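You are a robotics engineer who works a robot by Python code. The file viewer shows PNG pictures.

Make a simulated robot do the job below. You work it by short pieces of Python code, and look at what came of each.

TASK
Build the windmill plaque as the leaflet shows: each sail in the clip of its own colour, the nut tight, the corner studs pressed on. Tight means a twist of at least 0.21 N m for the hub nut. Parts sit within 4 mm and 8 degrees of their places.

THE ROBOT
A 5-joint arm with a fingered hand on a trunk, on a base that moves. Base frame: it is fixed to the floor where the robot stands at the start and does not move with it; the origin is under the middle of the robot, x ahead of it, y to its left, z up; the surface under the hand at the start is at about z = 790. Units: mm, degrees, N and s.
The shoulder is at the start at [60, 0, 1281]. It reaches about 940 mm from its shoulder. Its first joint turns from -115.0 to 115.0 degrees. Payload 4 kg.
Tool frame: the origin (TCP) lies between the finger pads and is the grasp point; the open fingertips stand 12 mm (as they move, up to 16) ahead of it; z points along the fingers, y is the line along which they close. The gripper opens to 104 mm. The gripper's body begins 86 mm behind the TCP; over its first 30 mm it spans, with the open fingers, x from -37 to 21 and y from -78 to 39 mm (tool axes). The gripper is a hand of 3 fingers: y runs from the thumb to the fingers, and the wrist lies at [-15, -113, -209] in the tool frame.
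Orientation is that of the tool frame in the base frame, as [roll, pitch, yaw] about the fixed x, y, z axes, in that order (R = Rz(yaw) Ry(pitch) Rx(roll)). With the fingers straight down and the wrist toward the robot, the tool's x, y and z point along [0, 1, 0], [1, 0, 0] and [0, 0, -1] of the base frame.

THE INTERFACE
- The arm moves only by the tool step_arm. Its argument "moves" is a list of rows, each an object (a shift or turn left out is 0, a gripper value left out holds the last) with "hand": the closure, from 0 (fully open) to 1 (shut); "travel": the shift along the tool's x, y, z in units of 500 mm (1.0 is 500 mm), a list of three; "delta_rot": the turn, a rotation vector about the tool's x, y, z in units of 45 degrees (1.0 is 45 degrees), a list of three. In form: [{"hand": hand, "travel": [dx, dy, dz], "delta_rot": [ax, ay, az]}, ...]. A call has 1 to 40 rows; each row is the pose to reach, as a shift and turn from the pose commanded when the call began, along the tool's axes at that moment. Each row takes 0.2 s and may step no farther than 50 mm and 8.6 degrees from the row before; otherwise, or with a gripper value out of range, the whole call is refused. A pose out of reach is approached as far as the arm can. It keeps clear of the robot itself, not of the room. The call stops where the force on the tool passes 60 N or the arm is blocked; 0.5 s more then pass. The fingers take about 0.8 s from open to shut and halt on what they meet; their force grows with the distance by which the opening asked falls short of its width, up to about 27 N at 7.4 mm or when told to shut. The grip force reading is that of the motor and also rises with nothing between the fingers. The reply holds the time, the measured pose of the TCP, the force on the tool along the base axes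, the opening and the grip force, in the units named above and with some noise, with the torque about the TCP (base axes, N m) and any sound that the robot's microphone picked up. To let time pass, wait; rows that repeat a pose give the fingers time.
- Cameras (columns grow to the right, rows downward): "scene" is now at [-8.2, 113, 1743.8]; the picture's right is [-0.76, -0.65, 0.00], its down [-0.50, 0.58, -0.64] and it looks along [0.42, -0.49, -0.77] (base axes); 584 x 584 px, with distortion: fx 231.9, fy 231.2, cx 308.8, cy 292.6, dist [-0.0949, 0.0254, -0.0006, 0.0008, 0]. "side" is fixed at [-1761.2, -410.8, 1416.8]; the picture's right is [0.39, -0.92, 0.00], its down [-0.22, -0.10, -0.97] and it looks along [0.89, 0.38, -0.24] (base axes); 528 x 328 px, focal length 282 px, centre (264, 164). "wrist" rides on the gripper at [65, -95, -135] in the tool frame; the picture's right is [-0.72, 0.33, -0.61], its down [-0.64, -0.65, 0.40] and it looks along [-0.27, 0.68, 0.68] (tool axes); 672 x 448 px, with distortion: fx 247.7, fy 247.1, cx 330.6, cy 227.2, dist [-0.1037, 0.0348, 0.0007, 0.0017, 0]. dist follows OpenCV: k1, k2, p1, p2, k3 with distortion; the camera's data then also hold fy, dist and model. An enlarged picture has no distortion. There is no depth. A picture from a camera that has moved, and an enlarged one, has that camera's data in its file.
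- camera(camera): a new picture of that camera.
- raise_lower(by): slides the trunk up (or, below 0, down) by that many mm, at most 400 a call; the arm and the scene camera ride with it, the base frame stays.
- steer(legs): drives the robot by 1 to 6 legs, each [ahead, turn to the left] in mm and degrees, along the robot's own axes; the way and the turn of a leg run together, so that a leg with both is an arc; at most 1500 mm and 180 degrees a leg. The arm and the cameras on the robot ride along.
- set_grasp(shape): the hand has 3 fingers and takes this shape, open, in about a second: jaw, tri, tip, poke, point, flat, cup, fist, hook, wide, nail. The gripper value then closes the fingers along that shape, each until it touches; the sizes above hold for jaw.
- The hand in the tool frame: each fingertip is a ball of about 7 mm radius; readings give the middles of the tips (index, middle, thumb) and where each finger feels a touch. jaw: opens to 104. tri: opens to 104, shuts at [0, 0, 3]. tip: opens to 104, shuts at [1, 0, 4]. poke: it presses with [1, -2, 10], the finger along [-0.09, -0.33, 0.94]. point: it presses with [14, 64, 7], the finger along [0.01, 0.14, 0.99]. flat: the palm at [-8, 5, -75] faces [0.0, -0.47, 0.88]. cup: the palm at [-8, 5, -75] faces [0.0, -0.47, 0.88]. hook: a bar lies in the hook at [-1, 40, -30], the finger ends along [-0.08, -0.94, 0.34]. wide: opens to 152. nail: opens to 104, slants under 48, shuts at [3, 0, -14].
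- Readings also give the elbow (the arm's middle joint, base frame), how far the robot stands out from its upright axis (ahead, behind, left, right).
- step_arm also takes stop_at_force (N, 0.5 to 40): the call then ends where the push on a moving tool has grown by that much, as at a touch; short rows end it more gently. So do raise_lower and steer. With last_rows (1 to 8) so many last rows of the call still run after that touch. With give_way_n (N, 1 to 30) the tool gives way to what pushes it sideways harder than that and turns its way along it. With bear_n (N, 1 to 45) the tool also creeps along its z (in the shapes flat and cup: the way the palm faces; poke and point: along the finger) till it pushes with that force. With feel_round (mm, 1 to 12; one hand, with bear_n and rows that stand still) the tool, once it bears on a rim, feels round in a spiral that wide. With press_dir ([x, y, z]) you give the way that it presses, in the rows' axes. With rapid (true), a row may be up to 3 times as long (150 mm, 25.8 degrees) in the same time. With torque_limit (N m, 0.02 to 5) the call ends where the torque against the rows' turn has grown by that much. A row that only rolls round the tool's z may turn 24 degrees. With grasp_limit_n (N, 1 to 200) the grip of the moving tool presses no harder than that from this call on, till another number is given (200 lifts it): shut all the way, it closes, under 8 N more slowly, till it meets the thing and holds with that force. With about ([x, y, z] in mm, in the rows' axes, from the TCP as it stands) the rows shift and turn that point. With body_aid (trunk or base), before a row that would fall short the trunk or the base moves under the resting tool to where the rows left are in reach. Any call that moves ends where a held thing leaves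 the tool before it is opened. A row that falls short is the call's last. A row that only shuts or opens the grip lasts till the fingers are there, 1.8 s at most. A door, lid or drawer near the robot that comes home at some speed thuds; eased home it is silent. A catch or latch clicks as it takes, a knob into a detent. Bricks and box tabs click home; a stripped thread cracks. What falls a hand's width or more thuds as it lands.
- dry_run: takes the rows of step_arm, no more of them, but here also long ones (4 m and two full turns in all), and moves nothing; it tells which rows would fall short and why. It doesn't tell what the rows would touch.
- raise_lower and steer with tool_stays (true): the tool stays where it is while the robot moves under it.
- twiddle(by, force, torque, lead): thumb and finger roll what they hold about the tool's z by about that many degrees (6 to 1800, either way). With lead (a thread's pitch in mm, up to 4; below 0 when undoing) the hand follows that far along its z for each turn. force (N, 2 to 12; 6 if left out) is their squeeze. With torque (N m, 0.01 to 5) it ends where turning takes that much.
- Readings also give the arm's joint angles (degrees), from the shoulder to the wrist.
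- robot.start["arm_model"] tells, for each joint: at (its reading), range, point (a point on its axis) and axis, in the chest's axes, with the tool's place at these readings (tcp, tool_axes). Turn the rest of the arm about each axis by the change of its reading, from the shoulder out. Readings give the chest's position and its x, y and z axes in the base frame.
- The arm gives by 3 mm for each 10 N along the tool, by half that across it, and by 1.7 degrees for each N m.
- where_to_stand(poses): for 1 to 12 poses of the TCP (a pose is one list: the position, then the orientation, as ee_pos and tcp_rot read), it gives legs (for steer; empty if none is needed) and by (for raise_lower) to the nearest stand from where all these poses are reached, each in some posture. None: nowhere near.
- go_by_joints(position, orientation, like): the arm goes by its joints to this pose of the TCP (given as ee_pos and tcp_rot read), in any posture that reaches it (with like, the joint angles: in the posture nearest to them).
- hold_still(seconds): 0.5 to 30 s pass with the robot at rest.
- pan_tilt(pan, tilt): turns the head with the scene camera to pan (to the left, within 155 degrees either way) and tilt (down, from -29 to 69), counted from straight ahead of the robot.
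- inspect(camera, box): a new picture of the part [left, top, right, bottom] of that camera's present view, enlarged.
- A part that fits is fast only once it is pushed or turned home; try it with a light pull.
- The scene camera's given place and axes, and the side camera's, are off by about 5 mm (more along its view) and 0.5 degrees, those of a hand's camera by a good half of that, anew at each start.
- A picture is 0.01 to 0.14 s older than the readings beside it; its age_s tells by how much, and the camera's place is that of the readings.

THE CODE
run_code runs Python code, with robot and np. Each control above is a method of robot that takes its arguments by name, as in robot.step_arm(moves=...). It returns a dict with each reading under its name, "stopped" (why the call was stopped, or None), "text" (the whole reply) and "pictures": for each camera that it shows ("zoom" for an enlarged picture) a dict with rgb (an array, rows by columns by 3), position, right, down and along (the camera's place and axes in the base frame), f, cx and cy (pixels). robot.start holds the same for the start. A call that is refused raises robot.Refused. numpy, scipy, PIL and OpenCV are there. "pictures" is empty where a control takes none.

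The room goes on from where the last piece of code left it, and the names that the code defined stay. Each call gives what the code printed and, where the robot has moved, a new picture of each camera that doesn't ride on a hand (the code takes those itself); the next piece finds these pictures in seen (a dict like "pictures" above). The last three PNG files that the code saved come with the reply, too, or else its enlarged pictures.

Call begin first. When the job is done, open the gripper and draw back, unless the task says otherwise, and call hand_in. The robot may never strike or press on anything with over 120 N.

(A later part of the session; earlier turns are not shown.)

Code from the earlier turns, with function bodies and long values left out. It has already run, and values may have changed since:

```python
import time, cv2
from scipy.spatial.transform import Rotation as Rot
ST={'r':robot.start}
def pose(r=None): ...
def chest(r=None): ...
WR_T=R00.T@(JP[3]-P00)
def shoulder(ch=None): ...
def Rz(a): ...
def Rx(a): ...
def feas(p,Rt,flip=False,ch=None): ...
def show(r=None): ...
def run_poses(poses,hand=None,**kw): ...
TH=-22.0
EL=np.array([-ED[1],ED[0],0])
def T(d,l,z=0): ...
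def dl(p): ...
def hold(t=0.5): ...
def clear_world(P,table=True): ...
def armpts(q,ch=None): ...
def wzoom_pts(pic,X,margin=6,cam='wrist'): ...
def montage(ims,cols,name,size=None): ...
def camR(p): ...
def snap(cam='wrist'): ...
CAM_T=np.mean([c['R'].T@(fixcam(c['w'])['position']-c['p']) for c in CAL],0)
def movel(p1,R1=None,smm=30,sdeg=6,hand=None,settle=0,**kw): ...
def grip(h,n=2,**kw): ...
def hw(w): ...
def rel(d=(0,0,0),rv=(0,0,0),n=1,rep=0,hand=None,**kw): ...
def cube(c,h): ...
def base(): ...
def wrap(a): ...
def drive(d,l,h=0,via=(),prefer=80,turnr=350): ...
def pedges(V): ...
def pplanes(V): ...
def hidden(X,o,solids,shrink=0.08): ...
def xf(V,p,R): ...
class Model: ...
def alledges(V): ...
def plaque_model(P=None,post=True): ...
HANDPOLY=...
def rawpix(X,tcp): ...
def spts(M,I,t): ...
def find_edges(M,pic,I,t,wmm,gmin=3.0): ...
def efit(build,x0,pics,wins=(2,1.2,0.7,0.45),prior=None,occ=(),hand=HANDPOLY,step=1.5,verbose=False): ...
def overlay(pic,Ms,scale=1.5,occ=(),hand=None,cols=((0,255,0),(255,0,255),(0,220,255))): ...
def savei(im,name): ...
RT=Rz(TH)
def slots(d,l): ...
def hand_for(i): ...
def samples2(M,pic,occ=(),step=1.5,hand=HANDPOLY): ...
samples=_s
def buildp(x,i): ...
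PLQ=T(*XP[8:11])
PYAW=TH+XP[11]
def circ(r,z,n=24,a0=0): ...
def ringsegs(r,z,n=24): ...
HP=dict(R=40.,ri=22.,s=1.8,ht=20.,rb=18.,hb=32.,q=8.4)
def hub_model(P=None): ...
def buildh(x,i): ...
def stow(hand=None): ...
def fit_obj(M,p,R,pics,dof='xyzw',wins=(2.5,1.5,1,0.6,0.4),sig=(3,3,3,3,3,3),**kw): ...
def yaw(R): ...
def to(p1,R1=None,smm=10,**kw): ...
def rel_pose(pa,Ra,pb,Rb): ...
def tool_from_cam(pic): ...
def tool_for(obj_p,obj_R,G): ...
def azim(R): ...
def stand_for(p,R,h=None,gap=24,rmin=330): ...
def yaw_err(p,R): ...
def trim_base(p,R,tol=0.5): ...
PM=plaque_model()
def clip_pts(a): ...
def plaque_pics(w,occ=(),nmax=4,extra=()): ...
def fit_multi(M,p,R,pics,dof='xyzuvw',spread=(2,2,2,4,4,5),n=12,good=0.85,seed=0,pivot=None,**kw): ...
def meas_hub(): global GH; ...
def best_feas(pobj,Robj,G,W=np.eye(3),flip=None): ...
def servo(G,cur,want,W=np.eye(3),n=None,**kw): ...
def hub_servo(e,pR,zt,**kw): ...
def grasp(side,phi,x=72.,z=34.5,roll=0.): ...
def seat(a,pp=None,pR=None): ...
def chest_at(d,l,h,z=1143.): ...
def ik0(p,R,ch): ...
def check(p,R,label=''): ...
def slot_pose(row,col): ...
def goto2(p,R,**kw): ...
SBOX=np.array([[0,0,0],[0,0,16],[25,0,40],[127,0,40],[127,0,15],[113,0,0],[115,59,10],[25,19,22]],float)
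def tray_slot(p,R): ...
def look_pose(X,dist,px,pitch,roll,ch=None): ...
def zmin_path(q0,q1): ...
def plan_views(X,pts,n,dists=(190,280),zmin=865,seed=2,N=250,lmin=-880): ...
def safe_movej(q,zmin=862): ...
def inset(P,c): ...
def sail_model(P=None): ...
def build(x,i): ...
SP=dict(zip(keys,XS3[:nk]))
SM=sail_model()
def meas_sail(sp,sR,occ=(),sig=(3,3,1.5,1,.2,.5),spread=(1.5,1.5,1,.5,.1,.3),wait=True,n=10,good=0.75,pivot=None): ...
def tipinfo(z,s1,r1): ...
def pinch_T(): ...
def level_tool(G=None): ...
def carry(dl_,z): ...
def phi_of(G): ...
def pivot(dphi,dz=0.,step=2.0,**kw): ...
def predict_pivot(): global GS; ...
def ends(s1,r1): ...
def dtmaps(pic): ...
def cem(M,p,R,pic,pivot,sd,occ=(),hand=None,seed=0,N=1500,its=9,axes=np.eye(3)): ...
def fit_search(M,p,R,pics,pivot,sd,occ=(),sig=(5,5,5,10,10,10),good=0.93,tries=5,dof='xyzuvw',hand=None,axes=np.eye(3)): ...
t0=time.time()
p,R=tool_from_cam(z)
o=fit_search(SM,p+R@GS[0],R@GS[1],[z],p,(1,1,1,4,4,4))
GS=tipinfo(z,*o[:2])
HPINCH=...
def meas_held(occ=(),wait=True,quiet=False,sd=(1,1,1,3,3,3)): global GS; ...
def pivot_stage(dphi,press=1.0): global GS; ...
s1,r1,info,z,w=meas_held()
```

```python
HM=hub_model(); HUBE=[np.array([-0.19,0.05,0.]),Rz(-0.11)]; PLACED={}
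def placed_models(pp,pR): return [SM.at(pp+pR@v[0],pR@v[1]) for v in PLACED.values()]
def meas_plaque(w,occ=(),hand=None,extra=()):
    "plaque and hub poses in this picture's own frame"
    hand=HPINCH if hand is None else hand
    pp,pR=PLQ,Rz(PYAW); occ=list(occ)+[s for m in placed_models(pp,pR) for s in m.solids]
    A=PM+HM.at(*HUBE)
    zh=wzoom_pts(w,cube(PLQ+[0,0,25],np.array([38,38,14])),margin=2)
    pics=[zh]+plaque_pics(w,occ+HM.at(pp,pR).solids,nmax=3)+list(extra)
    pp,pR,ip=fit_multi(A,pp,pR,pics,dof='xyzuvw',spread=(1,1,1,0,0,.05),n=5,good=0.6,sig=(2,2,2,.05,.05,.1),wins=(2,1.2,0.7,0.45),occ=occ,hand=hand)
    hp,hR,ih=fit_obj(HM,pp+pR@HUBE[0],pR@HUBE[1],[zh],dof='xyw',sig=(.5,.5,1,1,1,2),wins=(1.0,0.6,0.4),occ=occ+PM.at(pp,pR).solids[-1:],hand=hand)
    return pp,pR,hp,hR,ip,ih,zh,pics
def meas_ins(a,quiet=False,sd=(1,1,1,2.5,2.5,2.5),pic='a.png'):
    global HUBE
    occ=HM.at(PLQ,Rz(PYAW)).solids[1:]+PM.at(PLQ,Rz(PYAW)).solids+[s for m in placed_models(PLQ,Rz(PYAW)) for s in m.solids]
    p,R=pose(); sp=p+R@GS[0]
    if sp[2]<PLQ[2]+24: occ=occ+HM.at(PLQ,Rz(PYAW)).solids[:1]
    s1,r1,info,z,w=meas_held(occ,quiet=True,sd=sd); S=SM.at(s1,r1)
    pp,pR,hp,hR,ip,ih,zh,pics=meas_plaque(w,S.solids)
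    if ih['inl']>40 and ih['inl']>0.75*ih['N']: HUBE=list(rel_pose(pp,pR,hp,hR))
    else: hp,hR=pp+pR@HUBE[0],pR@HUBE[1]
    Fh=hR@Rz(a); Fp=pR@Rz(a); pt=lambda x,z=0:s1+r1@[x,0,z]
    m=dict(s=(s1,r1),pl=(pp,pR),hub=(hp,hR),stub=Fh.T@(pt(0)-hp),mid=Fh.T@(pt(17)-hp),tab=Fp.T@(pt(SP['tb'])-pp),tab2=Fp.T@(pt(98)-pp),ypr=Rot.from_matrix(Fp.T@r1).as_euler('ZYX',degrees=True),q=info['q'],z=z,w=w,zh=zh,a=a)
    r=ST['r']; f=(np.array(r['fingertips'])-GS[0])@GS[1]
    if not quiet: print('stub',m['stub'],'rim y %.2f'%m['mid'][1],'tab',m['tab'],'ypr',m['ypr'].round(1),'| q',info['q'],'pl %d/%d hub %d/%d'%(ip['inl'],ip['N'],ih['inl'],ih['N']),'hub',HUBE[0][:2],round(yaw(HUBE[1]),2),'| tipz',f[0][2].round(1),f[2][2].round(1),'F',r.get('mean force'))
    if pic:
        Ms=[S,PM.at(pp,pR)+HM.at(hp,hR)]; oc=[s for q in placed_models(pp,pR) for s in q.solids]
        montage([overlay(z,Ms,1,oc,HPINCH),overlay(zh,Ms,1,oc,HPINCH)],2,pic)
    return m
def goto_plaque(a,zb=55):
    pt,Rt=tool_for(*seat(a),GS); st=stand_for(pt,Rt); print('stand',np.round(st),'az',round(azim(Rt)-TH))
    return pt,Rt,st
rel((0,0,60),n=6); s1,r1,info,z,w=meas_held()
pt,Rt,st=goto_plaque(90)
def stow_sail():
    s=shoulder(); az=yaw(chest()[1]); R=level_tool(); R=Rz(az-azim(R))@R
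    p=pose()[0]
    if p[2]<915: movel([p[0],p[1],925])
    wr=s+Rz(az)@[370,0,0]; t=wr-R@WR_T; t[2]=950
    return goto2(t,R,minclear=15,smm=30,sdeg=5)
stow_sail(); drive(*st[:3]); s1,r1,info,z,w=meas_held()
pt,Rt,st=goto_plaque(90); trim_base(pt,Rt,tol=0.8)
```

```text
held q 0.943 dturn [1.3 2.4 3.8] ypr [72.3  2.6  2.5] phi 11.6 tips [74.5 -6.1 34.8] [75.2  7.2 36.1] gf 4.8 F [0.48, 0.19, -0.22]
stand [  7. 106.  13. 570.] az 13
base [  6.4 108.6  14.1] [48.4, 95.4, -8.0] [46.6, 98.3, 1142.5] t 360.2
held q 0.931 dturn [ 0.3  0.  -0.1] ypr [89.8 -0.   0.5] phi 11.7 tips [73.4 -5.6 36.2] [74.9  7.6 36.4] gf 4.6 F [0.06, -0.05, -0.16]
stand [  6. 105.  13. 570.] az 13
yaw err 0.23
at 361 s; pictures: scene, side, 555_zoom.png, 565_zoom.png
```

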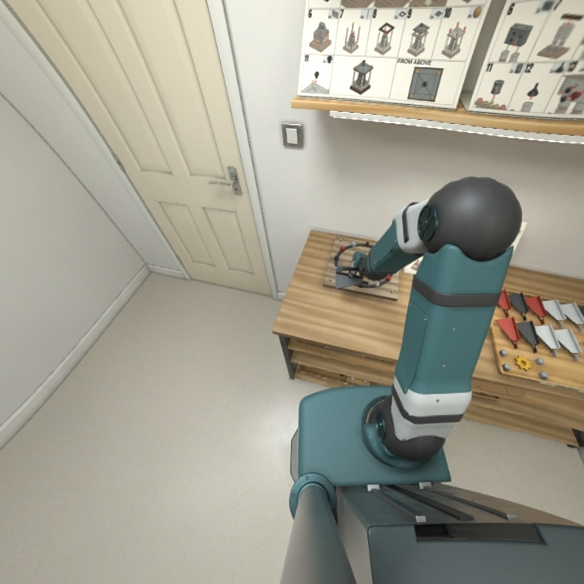

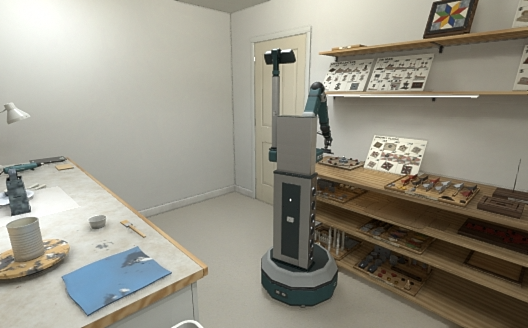

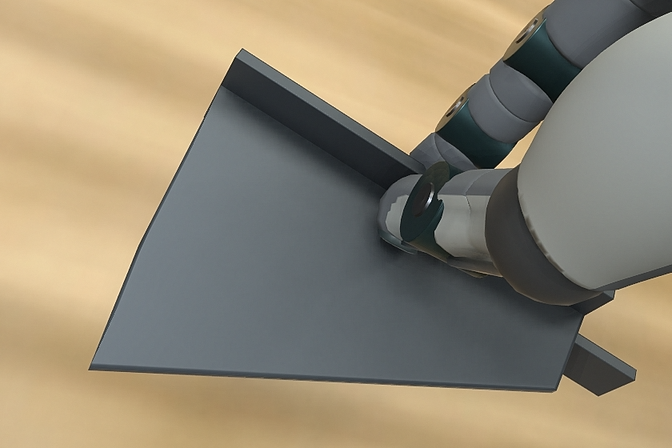

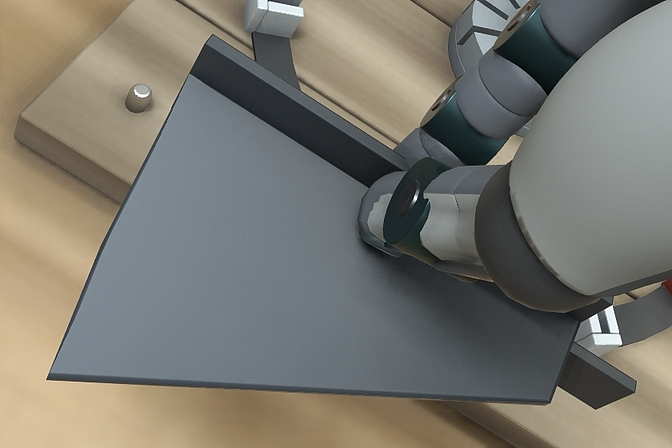

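```python
def approach(a,dz=24.):
    sp,sR=seat(a); sp=sp+sR@[3,0,0]; pt,Rt=tool_for(sp,sR,GS)
    goto2(pt+[0,0,80],Rt,minclear=12,smm=30,sdeg=5)
    p1,R1,res=best_feas(sp+[0,0,dz],sR,GS); print('turn left over',res.round(1)); return to(p1,R1,smm=12)
approach(90); show(); m=meas_ins(90)
```

```text
turn left over [ 0. -0.  0.]
t 364.2 pos [810.5, 7.6, 882.0] rot [175.2, -11.4, 69.0] F [-1.1, -0.5, 0.0] T [0.02, -0.03, 0.0] w 0.0 gf 4.4 q [0.7, 55.2, 0.0, 81.4, 0.0, 0.3, 16.8] stop None
stub [26.04  3.63 33.17] rim y 2.67 tab [138.24  -2.45  33.83] ypr [-3.2 -0.3 -1.6] | q 0.939 pl 1043/1364 hub 220/222 hub [-0.21  0.1 ] 0.03 | tipz 36.4 35.5 F [0.05, -0.04, -0.05]
at 365 s; pictures: scene, side, a.png
```

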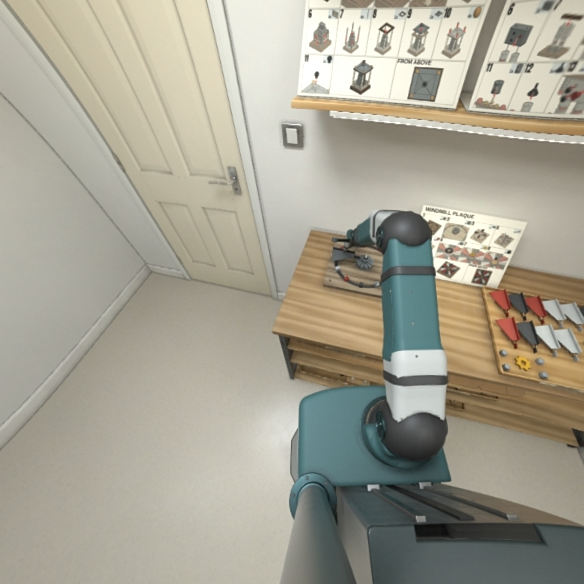

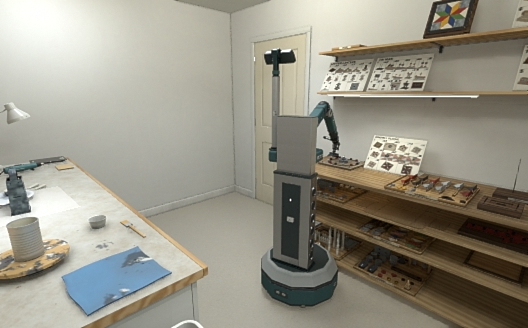

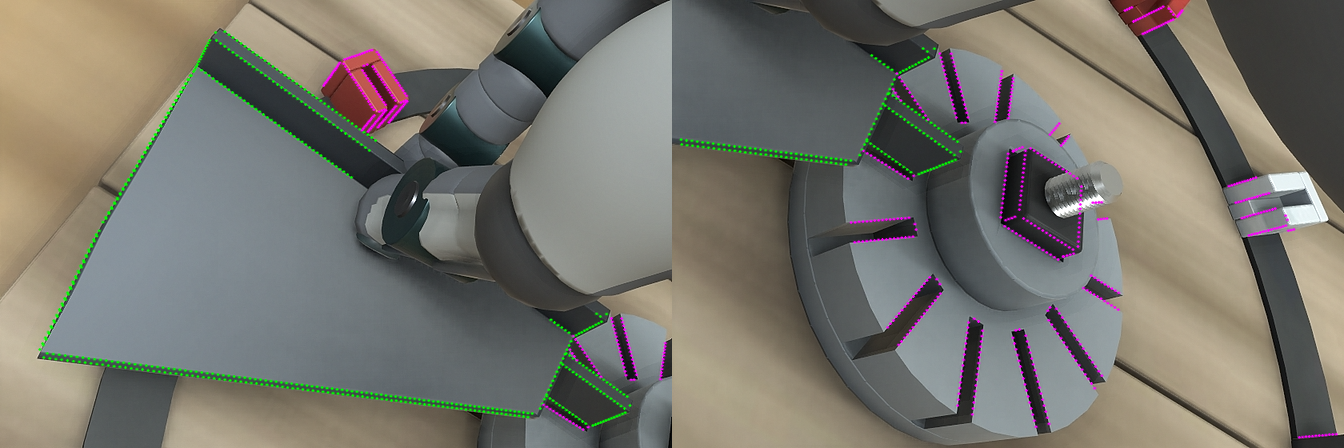

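```python
def sail_servo(m,zt,r_in=23.0,dy=0.,wyaw=2.,turn=True,**kw):
    s1,r1=m['s']; hp,hR=m['hub']; Fh=hR@Rz(m['a']); Fp=m['pl'][1]@Rz(m['a']); ref=np.array([9.,0,0])
    G=(GS[0]+GS[1]@ref,GS[1]); cur=(s1+r1@ref,r1); want=hp+Fh@[r_in+9,dy,zt]
    if not turn: return rel(want-cur[0],n=kw.pop('n',1+int(np.linalg.norm(want-cur[0])/5)),**kw)
    return servo(G,cur,(want,Fp),W=np.diag([1.5,1,wyaw])@Fp.T,**kw)
HT=HP['ht']
sail_servo(m,HT+3); m=meas_ins(90)
for k in range(3):
    y=(m['stub'][1]+m['mid'][1])/2
    if abs(y)<0.25 and abs(m['stub'][0]-23)<0.7: break
    sail_servo(m,HT+2,turn=abs(m['ypr'][0])>1.5); m=meas_ins(90)
```

```text
stub [22.81 -0.02 28.31] rim y -0.26 tab [135.07  -1.25  24.  ] ypr [-0.8  2.2 -0.5] | q 0.947 pl 1117/1419 hub 217/220 hub [-0.23  0.07] 0.05 | tipz 36.4 35.5 F [-0.19, -0.03, 0.16]
at 366 s; pictures: scene, side, a.png
```

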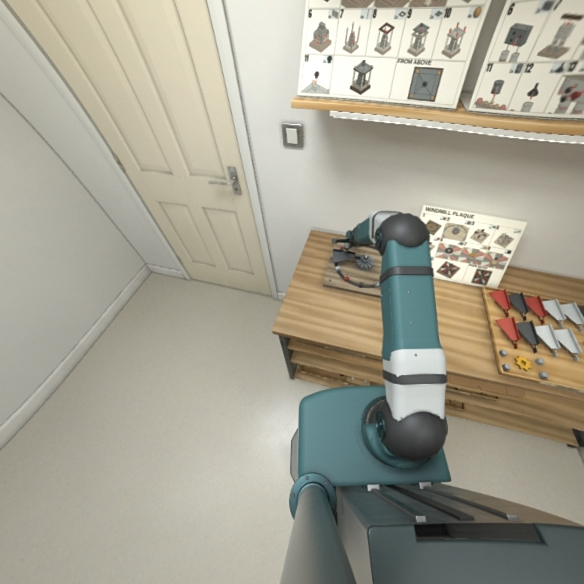

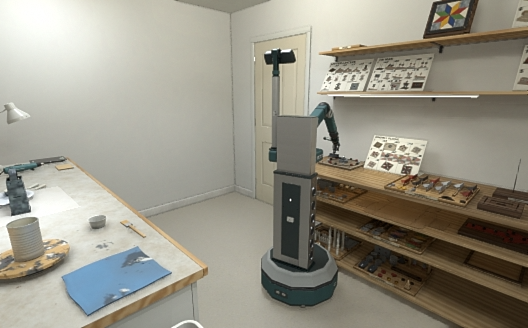

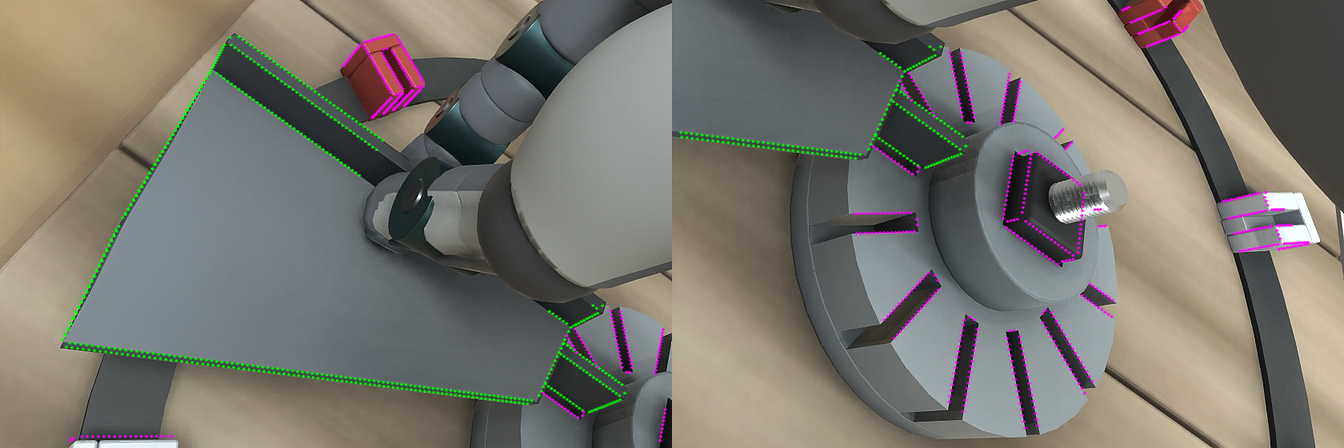

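```python
r=rel((0,0,-6),n=8,stop_at_force=1.5); print(r['stopped']); m=meas_ins(90)
```

```text
None
stub [23.29 -0.52 22.81] rim y -0.52 tab [135.56  -0.11  19.16] ypr [0.1 1.9 2.4] | q 0.953 pl 1058/1361 hub 226/228 hub [-0.25  0.05] 0.07 | tipz 35.8 35.7 F [-0.1, 0.2, 0.25]
at 368 s; pictures: scene, side, a.png
```

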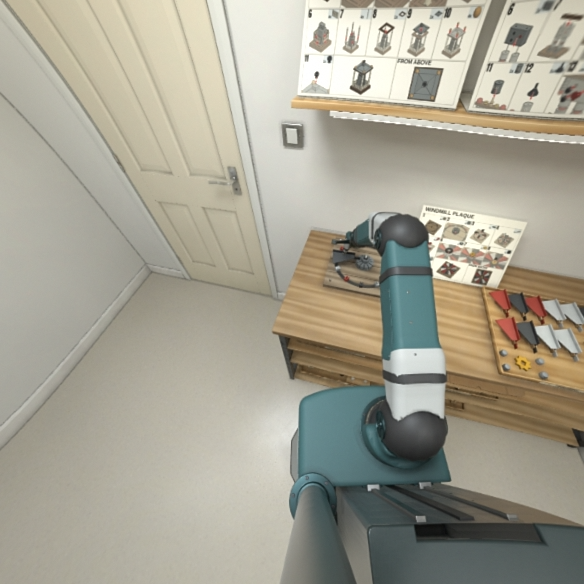

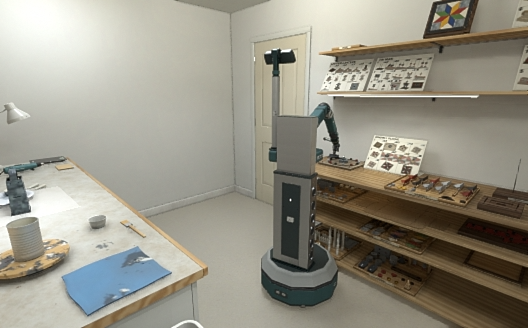

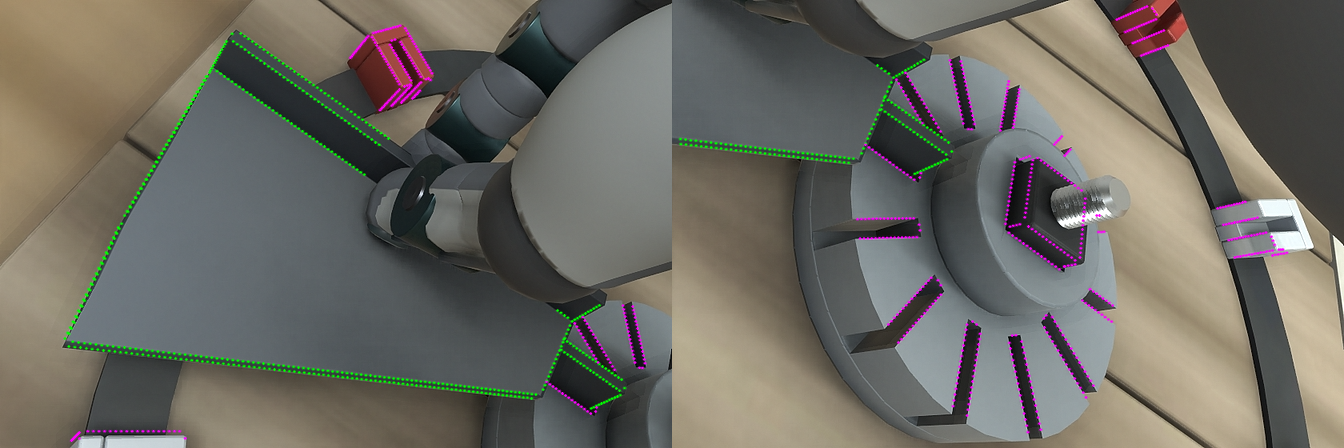

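```python
Fp=m['pl'][1]@Rz(90)
r=rel(Fp@[-0.7,0.4,-5],n=7,stop_at_force=2); print(r['stopped']); m=meas_ins(90)
if m['tab'][2]<16:
    r=rel(Fp@[0,0,-12],n=14,stop_at_force=3); print(r['stopped'],r.get('sound'),[l for l in r['text'].split('\n') if 'sound' in l or 'click' in l]); m=meas_ins(90)
```

```text
None
stub [23.07 -0.35 16.83] rim y -0.26 tab [135.3    0.61  13.01] ypr [0.4 2.  2.6] | q 0.947 pl 943/1268 hub 228/230 hub [-0.24  0.02] 0.05 | tipz 35.9 35.7 F [0.0, 0.02, -0.18]
stopped in row 10: the force on the tool changed by as much as was asked; the commanded pose now lies on the row's line, as far along as the tool got None []
stub [23.27 -0.05  8.15] rim y 0.04 tab [135.56   0.86   8.44] ypr [ 0.3 -0.1  3.6] | q 0.947 pl 907/1239 hub 239/241 hub [-0.25  0.02] 0.04 | tipz 36.2 36.4 F [-0.9, -0.12, 0.2]
at 374 s; pictures: scene, side, a.png
```

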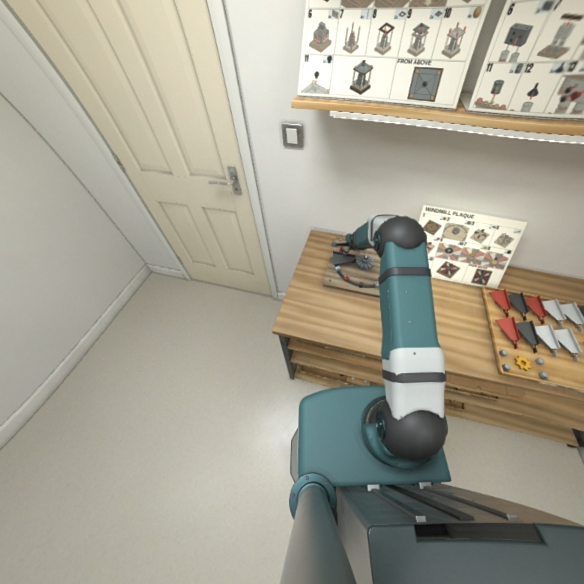

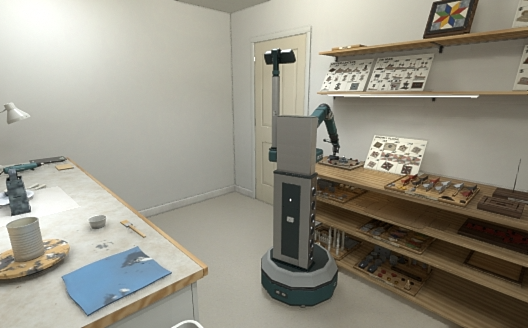

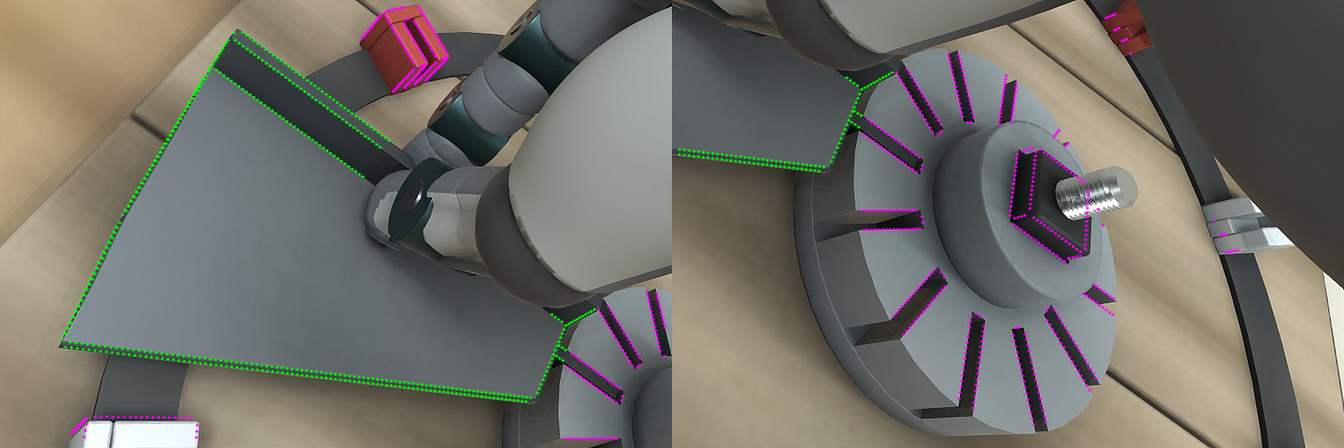

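```python
def sounds(r): return [l for l in r['text'].split('\n') if any(k in l.lower() for k in ('sound','click','thud','heard','crack'))]
r=rel((0,0,-3),n=5,stop_at_force=6); print(r['stopped'],sounds(r),r['contact_force']); m=meas_ins(90,pic=None)
rel((0,0,0.8)); r=grip(hw(16),n=2); print(sounds(r)); rel((0,0,45),n=5)
def check_placed(a,pic='a.png'):
    hold(); w=snap(); pp,pR,hp,hR,ip,ih,zh,pics=meas_plaque(w,SM.at(*seat(a)).solids,hand=HANDPOLY)
    sp,sR=seat(a,pp,pR); z=wzoom_pts(w,xf(SBOX,sp,sR),margin=9)
    occ=(PM.at(pp,pR)+HM.at(hp,hR)).solids+[s for k,v in PLACED.items() if k!=a for s in SM.at(pp+pR@v[0],pR@v[1]).solids]
    s1,r1,info=fit_search(SM,sp,sR,[z],sp+sR@[60,0,8],(.7,.7,.7,1.5,1.5,1),occ,good=0.88)
    F=pR@Rz(a); print('placed',a,'stub',F.T@(s1-pp),'tab',F.T@(s1+r1@[SP['tb'],0,0]-pp),'ypr',Rot.from_matrix(F.T@r1).as_euler('ZYX',degrees=True).round(1),'q',info['q'],'plaque',dl(pp),round(yaw(pR)-TH,2))
    PLACED[a]=rel_pose(pp,pR,s1,r1)
    if pic: savei(overlay(pics[1],SM.at(s1,r1),1.2,occ,HANDPOLY),pic)
R_IN=22.8; Z_IN=8.3
check_placed(90)
```

```text
stopped in row 5: the force on the tool changed by as much as was asked; the commanded pose now lies on the row's line, as far along as the tool got [] [-1.8, 0.5, 0.7]
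stub [23.32 -0.21  8.14] rim y -0.12 tab [135.63   0.74   8.42] ypr [ 0.4 -0.1  3.2] | q 0.918 pl 925/1230 hub 238/241 hub [-0.25  0.03] 0.03 | tipz 35.9 36.0 F [-0.65, -0.13, 0.78]
[]
placed 90 stub [23.11 -0.39  8.16] tab [135.39   0.59   7.84] ypr [ 0.5  0.2 -2.1] q 0.938 plaque [747.19 213.67 808.93] -0.85
at 380 s; pictures: scene, side, a.png
```

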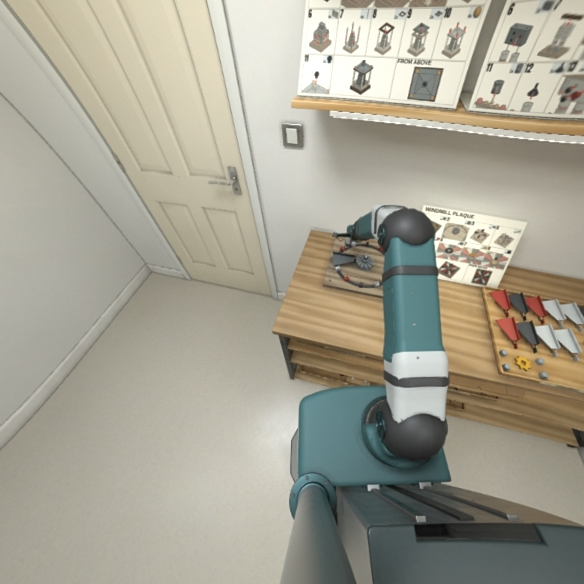

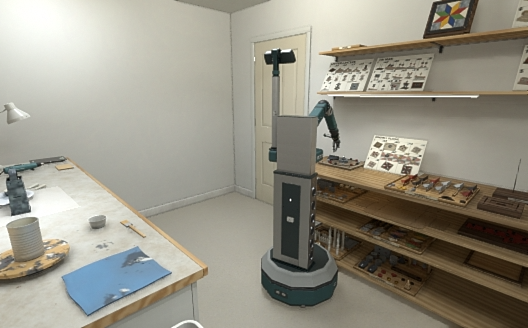

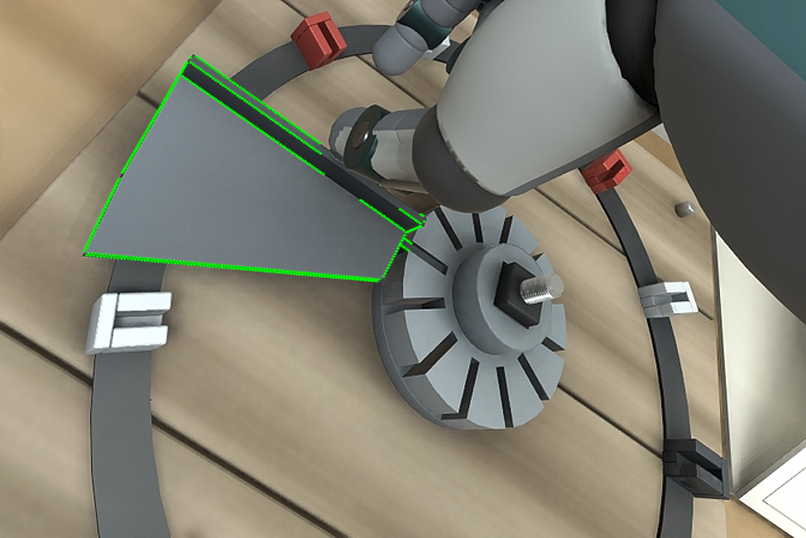

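```python
def slot_pose(row,col):
    return T((464.35 if row=='F' else 605.0)-0.85*(col-1),-402.0-72.05*(col-1)-(0 if row=='F' else 1.7),795.5),Rz(TH-0.69)@Rx(-2.5)
def pick_pose(sp,sR,side,phi,roll,ch=None,x=72.,z=33.):
    G=grasp(side,phi,x=x,z=z,roll=roll); pt,Rt=tool_for(sp,sR,G); c=np.array([0.3,-0.3,3.5]); C=pt+Rt@c; R=Rt
    for _ in range(3): R=feas(C-R@c,R,False,ch)
    return C-R@c,R,wrap(azim(R)-azim(Rt))
def left_stand(sp,sR,phi,roll,rho=655):
    best=None
    for l in np.arange(sp@EL+150,500,10.):
        ch=chest_at(5,l,0); p,R,dlt=pick_pose(sp,sR,'L',phi,roll,ch); r=np.linalg.norm((p+R@WR_T-shoulder(ch))[:2])
        if r>rho or dlt<-0.3: break
        best=(l,dlt,r)
    return best
for rc in [('B',6),('B',5),('B',4),('B',3),('F',6),('F',4),('F',3)]:
    sp,sR=slot_pose(*rc); print(rc,[(phi,np.round(left_stand(sp,sR,phi,5),1).tolist()) for phi in (25,32,38,44)])
ch=chest_at(5,-870,0)
for rc in [('F',1),('B',1),('F',2),('B',2),('F',3),('B',3),('F',4),('B',4)]:
    sp,sR=slot_pose(*rc); o=[]
    for phi in (35,42,48):
        p,R,dlt=pick_pose(sp,sR,'R',phi,2.5,ch); o.append((phi,round(dlt,1),round(np.linalg.norm((p+R@WR_T-shoulder(ch))[:2])),round((p+R@CAM_T)[2])))
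    print(rc,o)
print(dl(p+R@CAM_T),[dl(p+R@v) for v in ([24,-60,-86],[21,-78,-116],[24,39,-86])])
```

```text
('B', 6) [(25, [-254.0, 17.5, 649.0]), (32, [-224.0, 9.9, 652.0]), (38, [-204.0, 4.7, 651.3]), (44, [-184.0, 0.4, 651.6])]
('B', 5) [(25, [-181.9, 17.5, 649.6]), (32, [-151.9, 9.9, 652.7]), (38, [-131.9, 4.8, 652.0]), (44, [-111.9, 0.4, 652.2])]
('B', 4) [(25, [-109.9, 17.6, 650.3]), (32, [-79.9, 10.0, 653.3]), (38, [-59.9, 4.8, 652.6]), (44, [-39.9, 0.5, 652.8])]
('B', 3) [(25, [-37.8, 17.6, 650.9]), (32, [-7.8, 10.0, 653.9]), (38, [12.2, 4.8, 653.2]), (44, [32.2, 0.5, 653.4])]
('F', 6) [(25, [-122.2, 3.6, 647.8]), (32, [-182.2, 0.1, 583.6]), (38, [-262.2, -0.1, 508.9]), (44, [-322.2, -0.1, 452.9])]
('F', 4) [(25, [21.9, 3.7, 648.8]), (32, [-28.1, -0.2, 592.4]), (38, [-118.1, -0.0, 510.1]), (44, [-178.1, 0.0, 454.1])]
('F', 3) [(25, [93.9, 3.7, 649.3]), (32, [43.9, -0.2, 593.0]), (38, [-46.1, 0.0, 510.7]), (44, [-106.1, 0.1, 454.7])]
('F', 1) [(35, np.float64(-5.6), 508, 905), (42, np.float64(-0.9), 493, 888), (48, np.float64(2.4), 480, 873)]
('B', 1) [(35, np.float64(-13.3), 613, 905), (42, np.float64(-8.7), 598, 888), (48, np.float64(-5.4), 585, 873)]
('F', 2) [(35, np.float64(-10.2), 459, 905), (42, np.float64(-5.5), 443, 888), (48, np.float64(-2.2), 431, 873)]
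('B', 2) [(35, np.float64(-17.7), 571, 905), (42, np.float64(-13.0), 556, 888), (48, np.float64(-9.8), 543, 873)]
('F', 3) [(35, np.float64(-15.5), 414, 905), (42, np.float64(-10.8), 399, 888), (48, np.float64(-7.5), 386, 873)]
('B', 3) [(35, np.float64(-22.6), 534, 905), (42, np.float64(-17.9), 519, 888), (48, np.float64(-14.7), 506, 873)]
('F', 4) [(35, np.float64(-21.7), 376, 905), (42, np.float64(-16.9), 361, 888), (48, np.float64(-13.6), 348, 873)]
('B', 4) [(35, np.float64(-28.1), 503, 905), (42, np.float64(-23.4), 487, 888), (48, np.float64(-20.1), 474, 873)]
[ 503.95 -657.85  873.32] [array([ 576.27, -645.86,  870.74]), array([ 550.91, -655.49,  893.05]), array([ 611.4 , -553.3 ,  870.74])]
at 380 s; pictures: none, as the robot has not moved
```

```python
INTRAY={(r,c) for r in 'FB' for c in range(1,7)}-{('F',5)}
def tray_occ(rc):
    o=tray_slot(*slot_pose(*rc))
    for k in INTRAY:
        if k!=rc and abs(k[1]-rc[1])<=1: o+=SM.at(*slot_pose(*k)).solids
    return o
def tray_meas(rc,sp,sR,sd=(1.2,1.2,0.8,.5,.1,.3),sig=(3,3,1.5,1,.2,.5),hand=None):
    hold(); w=snap(); z=wzoom_pts(w,xf(SBOX,sp,sR),margin=7)
    s1,r1,info=fit_search(SM,sp,sR,[z],sp+sR@[60,0,10],sd,tray_occ(rc),sig=sig,good=0.85,tries=3,hand=hand,axes=RT)
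    return s1,r1,info,z
def tips_in(z,s1,r1):
    G=rel_pose(*tool_from_cam(z),s1,r1); f=(np.array(ST['r']['fingertips'])-G[0])@G[1]; return f[0].round(1),f[2].round(1)
def drive_pick(rc,side,phi):
    sp,sR=slot_pose(*rc); stow(hand=hw(16))
    if side=='L': l=left_stand(sp,sR,phi,5)[0]; drive(3,l,-5)
    else: drive(3,-868,5)
def pick_down(rc,side,phi,zt=32.8):
    sp,sR=slot_pose(*rc); roll=5 if side=='L' else 2.5
    pt,Rt,dlt=pick_pose(sp,sR,side,phi,roll,z=zt); print('skew',round(dlt,1))
    goto2(pt+[0,0,85],Rt,minclear=15); to(pt+[0,0,22],Rt,smm=15)
    s1,r1,info,z=tray_meas(rc,sp,sR); print('hover q',info['q'],'off',RT.T@(s1+r1@[72,0,33]-sp-sR@[72,0,33]),tips_in(z,s1,r1))
    assert info['q']>0.6
    for k in range(2):
        p,R=tool_from_cam(z); f=np.array(ST['r']['fingertips']); C=p+R@np.array([0.3,-0.3,3.5])
        d=s1+r1@[72,0,zt+(5 if k==0 else 0)]-C; r=rel(d,n=max(3,int(np.linalg.norm(d)/(4 if k==0 else 1.2))),stop_at_force=2.5)
        s1,r1,info,z=tray_meas(rc,sp,sR); print('down q',info['q'],tips_in(z,s1,r1),ST['r']['mean force'],r['stopped'] is not None)
    savei(overlay(z,SM.at(s1,r1),0.9,tray_occ(rc),HANDPOLY),'a.png'); return s1,r1,z
def pick_close(rc,s1,r1,z):
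    global GS
    GS=rel_pose(*tool_from_cam(z),s1,r1); occ=tray_occ(rc)
    r=grip(1.0,n=4,grasp_limit_n=10); o=meas_held(occ)
    assert ST['r']['gripper_force']>3
    rel((0,0,7),n=4); o=meas_held(occ); rel((0,0,16),n=5); o=meas_held(occ,sd=(1,1,1,4,4,5)); INTRAY.discard(rc)
    savei(overlay(o[3],SM.at(*o[:2]),0.9,occ,HPINCH),'a.png'); return o
rc=('B',6); drive_pick(rc,'L',38); s1,r1,z=pick_down(rc,'L',38)
```

```text
base [   1.6 -208.4   -6.2] [-75.7, -197.1, -28.2] [-76.6, -193.8, 1143.1] t 394.9
skew 5.4
hover q 0.939 off [ 3.35  0.72 -0.44] (array([ 71.5, -15.7,  52.1]), array([68.4, 14.9, 55.1]))
down q 0.944 (array([ 72.7, -14.4,  36.1]), array([69.6, 16.2, 39. ])) [0.09, 0.28, 0.12] False
down q 0.944 (array([ 73.8, -14.4,  30.9]), array([70.7, 16.2, 33.9])) [-0.06, -0.19, 0.33] False
at 404 s; pictures: scene, side, a.png
```

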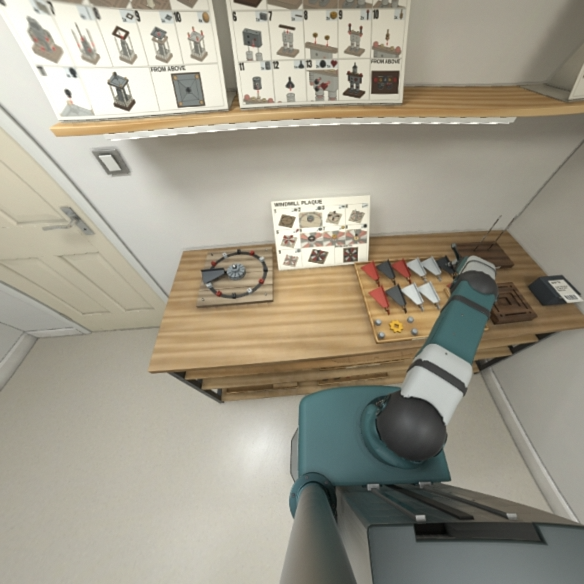

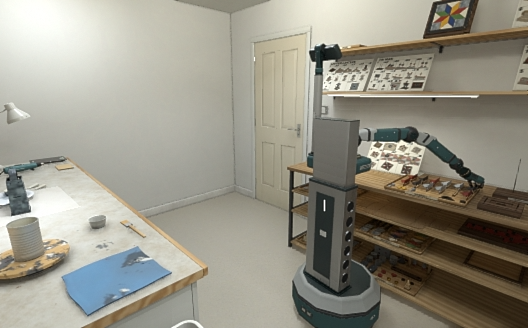

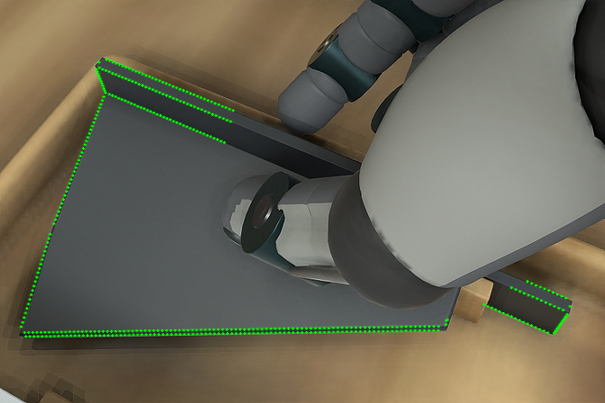

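```python
rel((0,0,-0.8)); o=pick_close(rc,s1,r1,z)
pt,Rt,st=goto_plaque(0)
```

```text
held q 0.905 dturn [-0.5  0.   0.1] ypr [-1.2  1.  -2.7] phi 39.2 tips [72.8 -6.1 33. ] [70.9  6.  34. ] gf 9.6 F [-1.44, -2.14, 2.11]
held q 0.933 dturn [ 0.  -2.3  0. ] ypr [-0.9 -1.3 -2.6] phi 36.9 tips [74.9 -3.  34.8] [70.9  4.  37. ] gf 10.0 F [-1.19, -0.35, -2.06]
held q 0.997 dturn [-5.7  0.6 10.7] ypr [ 9.6  0.4 -8.5] phi 38.9 tips [72.8 -4.2 35.1] [72.   4.1 35.5] gf 4.6 F [0.18, 0.09, -0.08]
stand [295. 815. -70. 600.] az -49
at 411 s; pictures: scene, side, a.png
```

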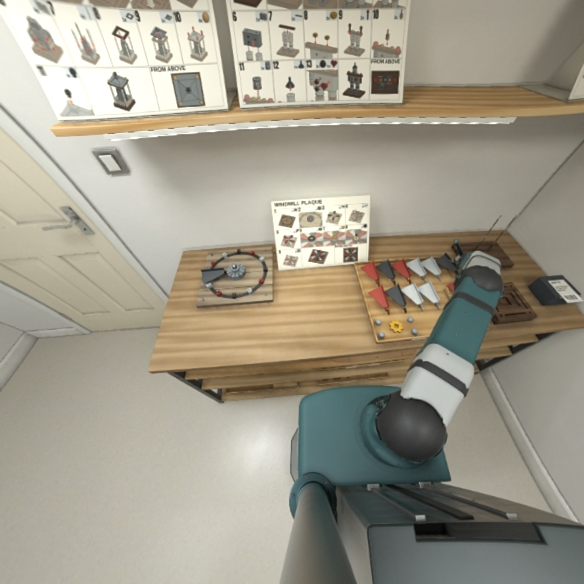

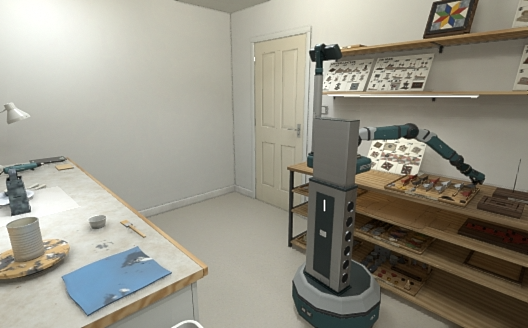

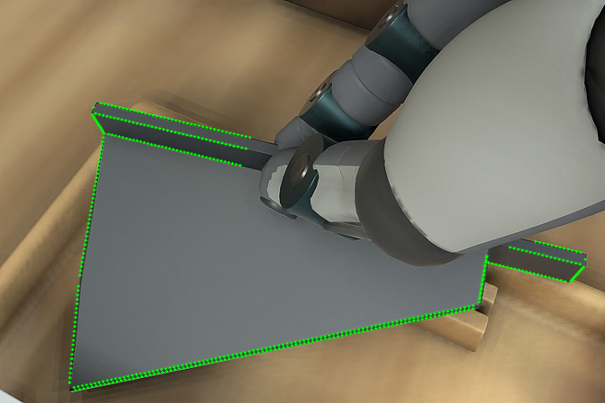

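```python
hold(2); o=meas_held(); rel((0,0,50),n=4); o=meas_held()
carry((520,-180),860); o=meas_held(); hold(3); o=meas_held(); print(ST['r']['fingertips'],ST['r']['touch'],ST['r']['width'])
savei(overlay(o[3],SM.at(*o[:2]),1.2,(),HPINCH),'a.png')
```

```text
held q 1.0 dturn [ 0.9  0.4 -1.2] ypr [ 8.3  0.6 -7.7] phi 39.2 tips [72.7 -4.3 34.9] [72.9  4.5 35.6] gf 5.2 F [0.14, 0.33, -0.4]
held q 0.984 dturn [0.1 0.  0.1] ypr [ 8.4  0.6 -7.6] phi 39.2 tips [72.7 -4.3 34.9] [73.   4.5 35.6] gf 5.0 F [0.05, -0.12, 0.3]
held q 0.961 dturn [1.6 0.  2. ] ypr [49.6  0.1  1.7] phi 39.2 tips [72.3 -3.3 35.7] [72.9  4.3 36. ] gf 4.9 F [0.14, -0.22, -0.26]
held q 0.971 dturn [ 0. -0.  0.] ypr [49.6  0.1  1.7] phi 39.2 tips [72.3 -3.3 35.7] [72.9  4.3 36. ] gf 4.8 F [0.15, 0.01, -0.06]
[[1.9, -0.2, 3.0], [-8.4, -2.7, -57.2], [1.2, -7.7, 3.6]] [[1.7, -2.1, 2.6], None, [0.5, -4.5, 2.5]] 0.1
at 425 s; pictures: scene, side, a.png
```

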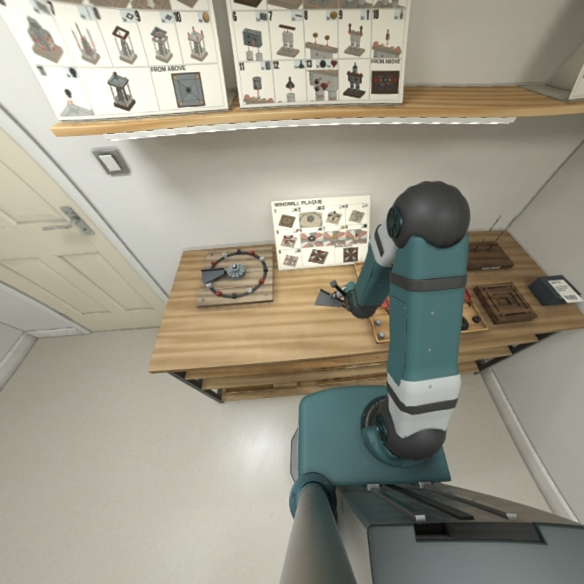

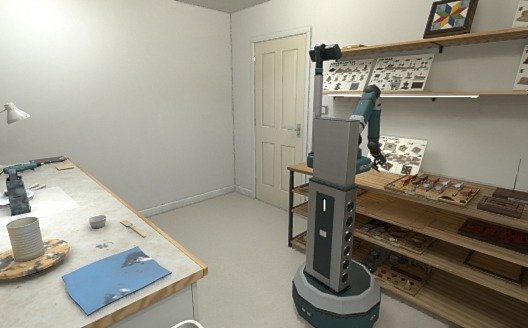

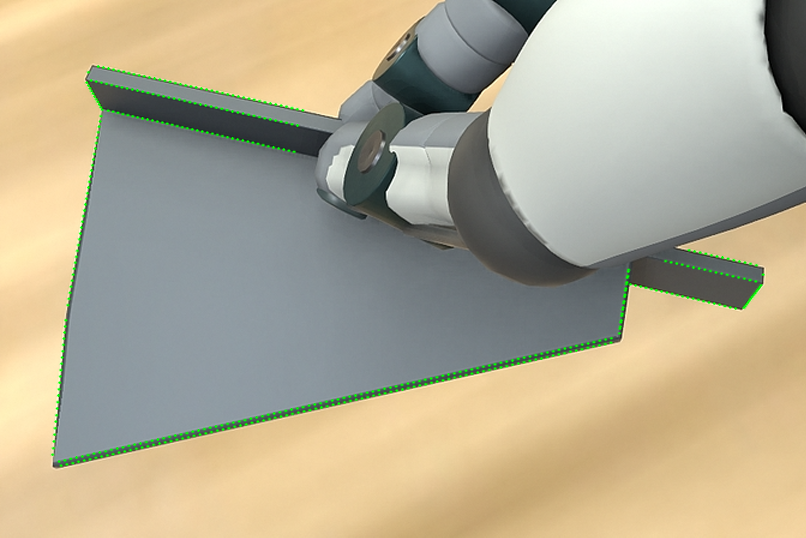

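```python
def go_stand(d,l,h):
    d0,l0,h0=base()
    if d>60 and d0>60: drive(d,l,h,prefer=-150,turnr=375)
    elif d>60: drive(d,l,h,via=[(-60,900,90)],prefer=180,turnr=385)
    elif d0>60: drive(d,l,h,via=[(-60,900,180)],prefer=90,turnr=385 if l>500 else 385)
    else: drive(d,l,h)
pt,Rt,st=goto_plaque(0); stow_sail(); go_stand(*st[:3]); o=meas_held()
pt,Rt,st=goto_plaque(0); trim_base(pt,Rt,tol=0.8)
q,ep,er=ik0(pt,feas(pt,Rt),chest()); print(q,ep,er,(clear_world(armpts(q)[0],False)-armpts(q)[1]).min())
savei(np.zeros((8,8,3),np.uint8),'a.png')
```

```text
stand [332. 816. -70. 570.] az -51
base [339.  818.2 -69.6] [622.3, 630.9, -91.7] [620.8, 631.6, 1143.0] t 452.1
held q 0.974 dturn [0.5 0.1 0.5] ypr [-18.5  -0.    0.4] phi 39.4 tips [71.2 -2.6 35.8] [71.8  5.  36. ] gf 4.9 F [0.16, -0.04, -0.09]
stand [343. 816. -70. 560.] az -52
yaw err -0.11
[-17.53  60.44  81.05  -6.95  60.35] 2.2869148380403377e-06 0.00014941775165374727 74.28276484415937
at 453 s; pictures: scene, side, a.png
```

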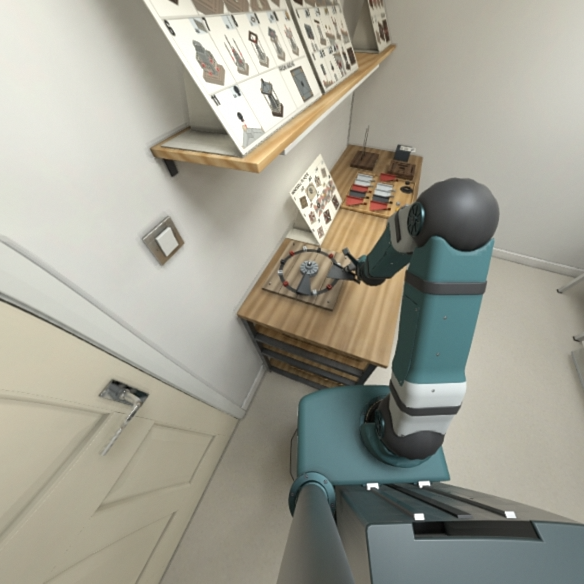

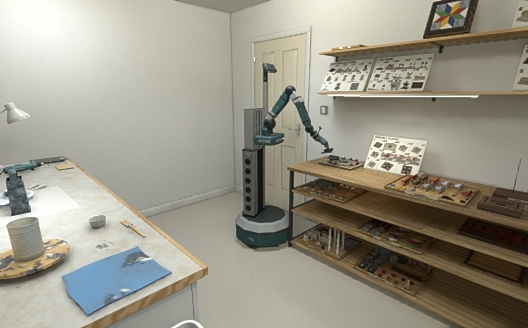

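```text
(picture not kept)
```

```python
def low_y(m):
    "side offset and height of the part of the spar's lower edge that meets the hub first"
    a,b=m['stub'],m['mid']; k=np.clip(0.5+(a[2]-b[2])/1.2,0.1,0.9); return a[1]*(1-k)+b[1]*k,min(a[2],b[2])
def align(a,m,zt=None,tries=4):
    zt=HT+2.2 if zt is None else zt
    for k in range(tries):
        y,zl=low_y(m); turn=k==0 or (abs(m['ypr'][0])>1.6 and abs(m['ypr'][1])<2) or abs(m['ypr'][2])>3
        if k>0 and abs(y)<0.33 and 22.1<m['stub'][0]<23.6 and zl<HT+4: break
        sail_servo(m,zt+(1 if k==0 else 0),r_in=22.8,turn=turn); m=meas_ins(a)
    return m
approach(0); m=meas_ins(0); m=align(0,m)
```

```text
turn left over [ 0.  -0.2  0.1]
stub [24.86  1.19 31.48] rim y 1.72 tab [136.73   4.67  33.15] ypr [ 1.7 -0.9  8.4] | q 0.964 pl 403/546 hub 128/129 hub [-0.34  0.1 ] -0.06 | tipz 35.7 36.4 F [-0.38, 0.04, -0.42]
stub [22.93  0.69 26.7 ] rim y 1.29 tab [134.25   4.57  37.42] ypr [ 1.9 -5.5  2.5] | q 0.977 pl 424/520 hub 123/123 hub [-0.39  0.13] -0.08 | tipz 35.7 36.3 F [-0.45, 0.16, -0.1]
stub [23.48 -0.24 26.61] rim y 0.34 tab [134.77   3.56  37.15] ypr [ 1.9 -5.4  2.3] | q 0.974 pl 423/520 hub 121/123 hub [-0.44  0.18] -0.1 | tipz 35.6 36.3 F [0.04, 0.05, -0.28]
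at 459 s; pictures: scene, side, a.png
```

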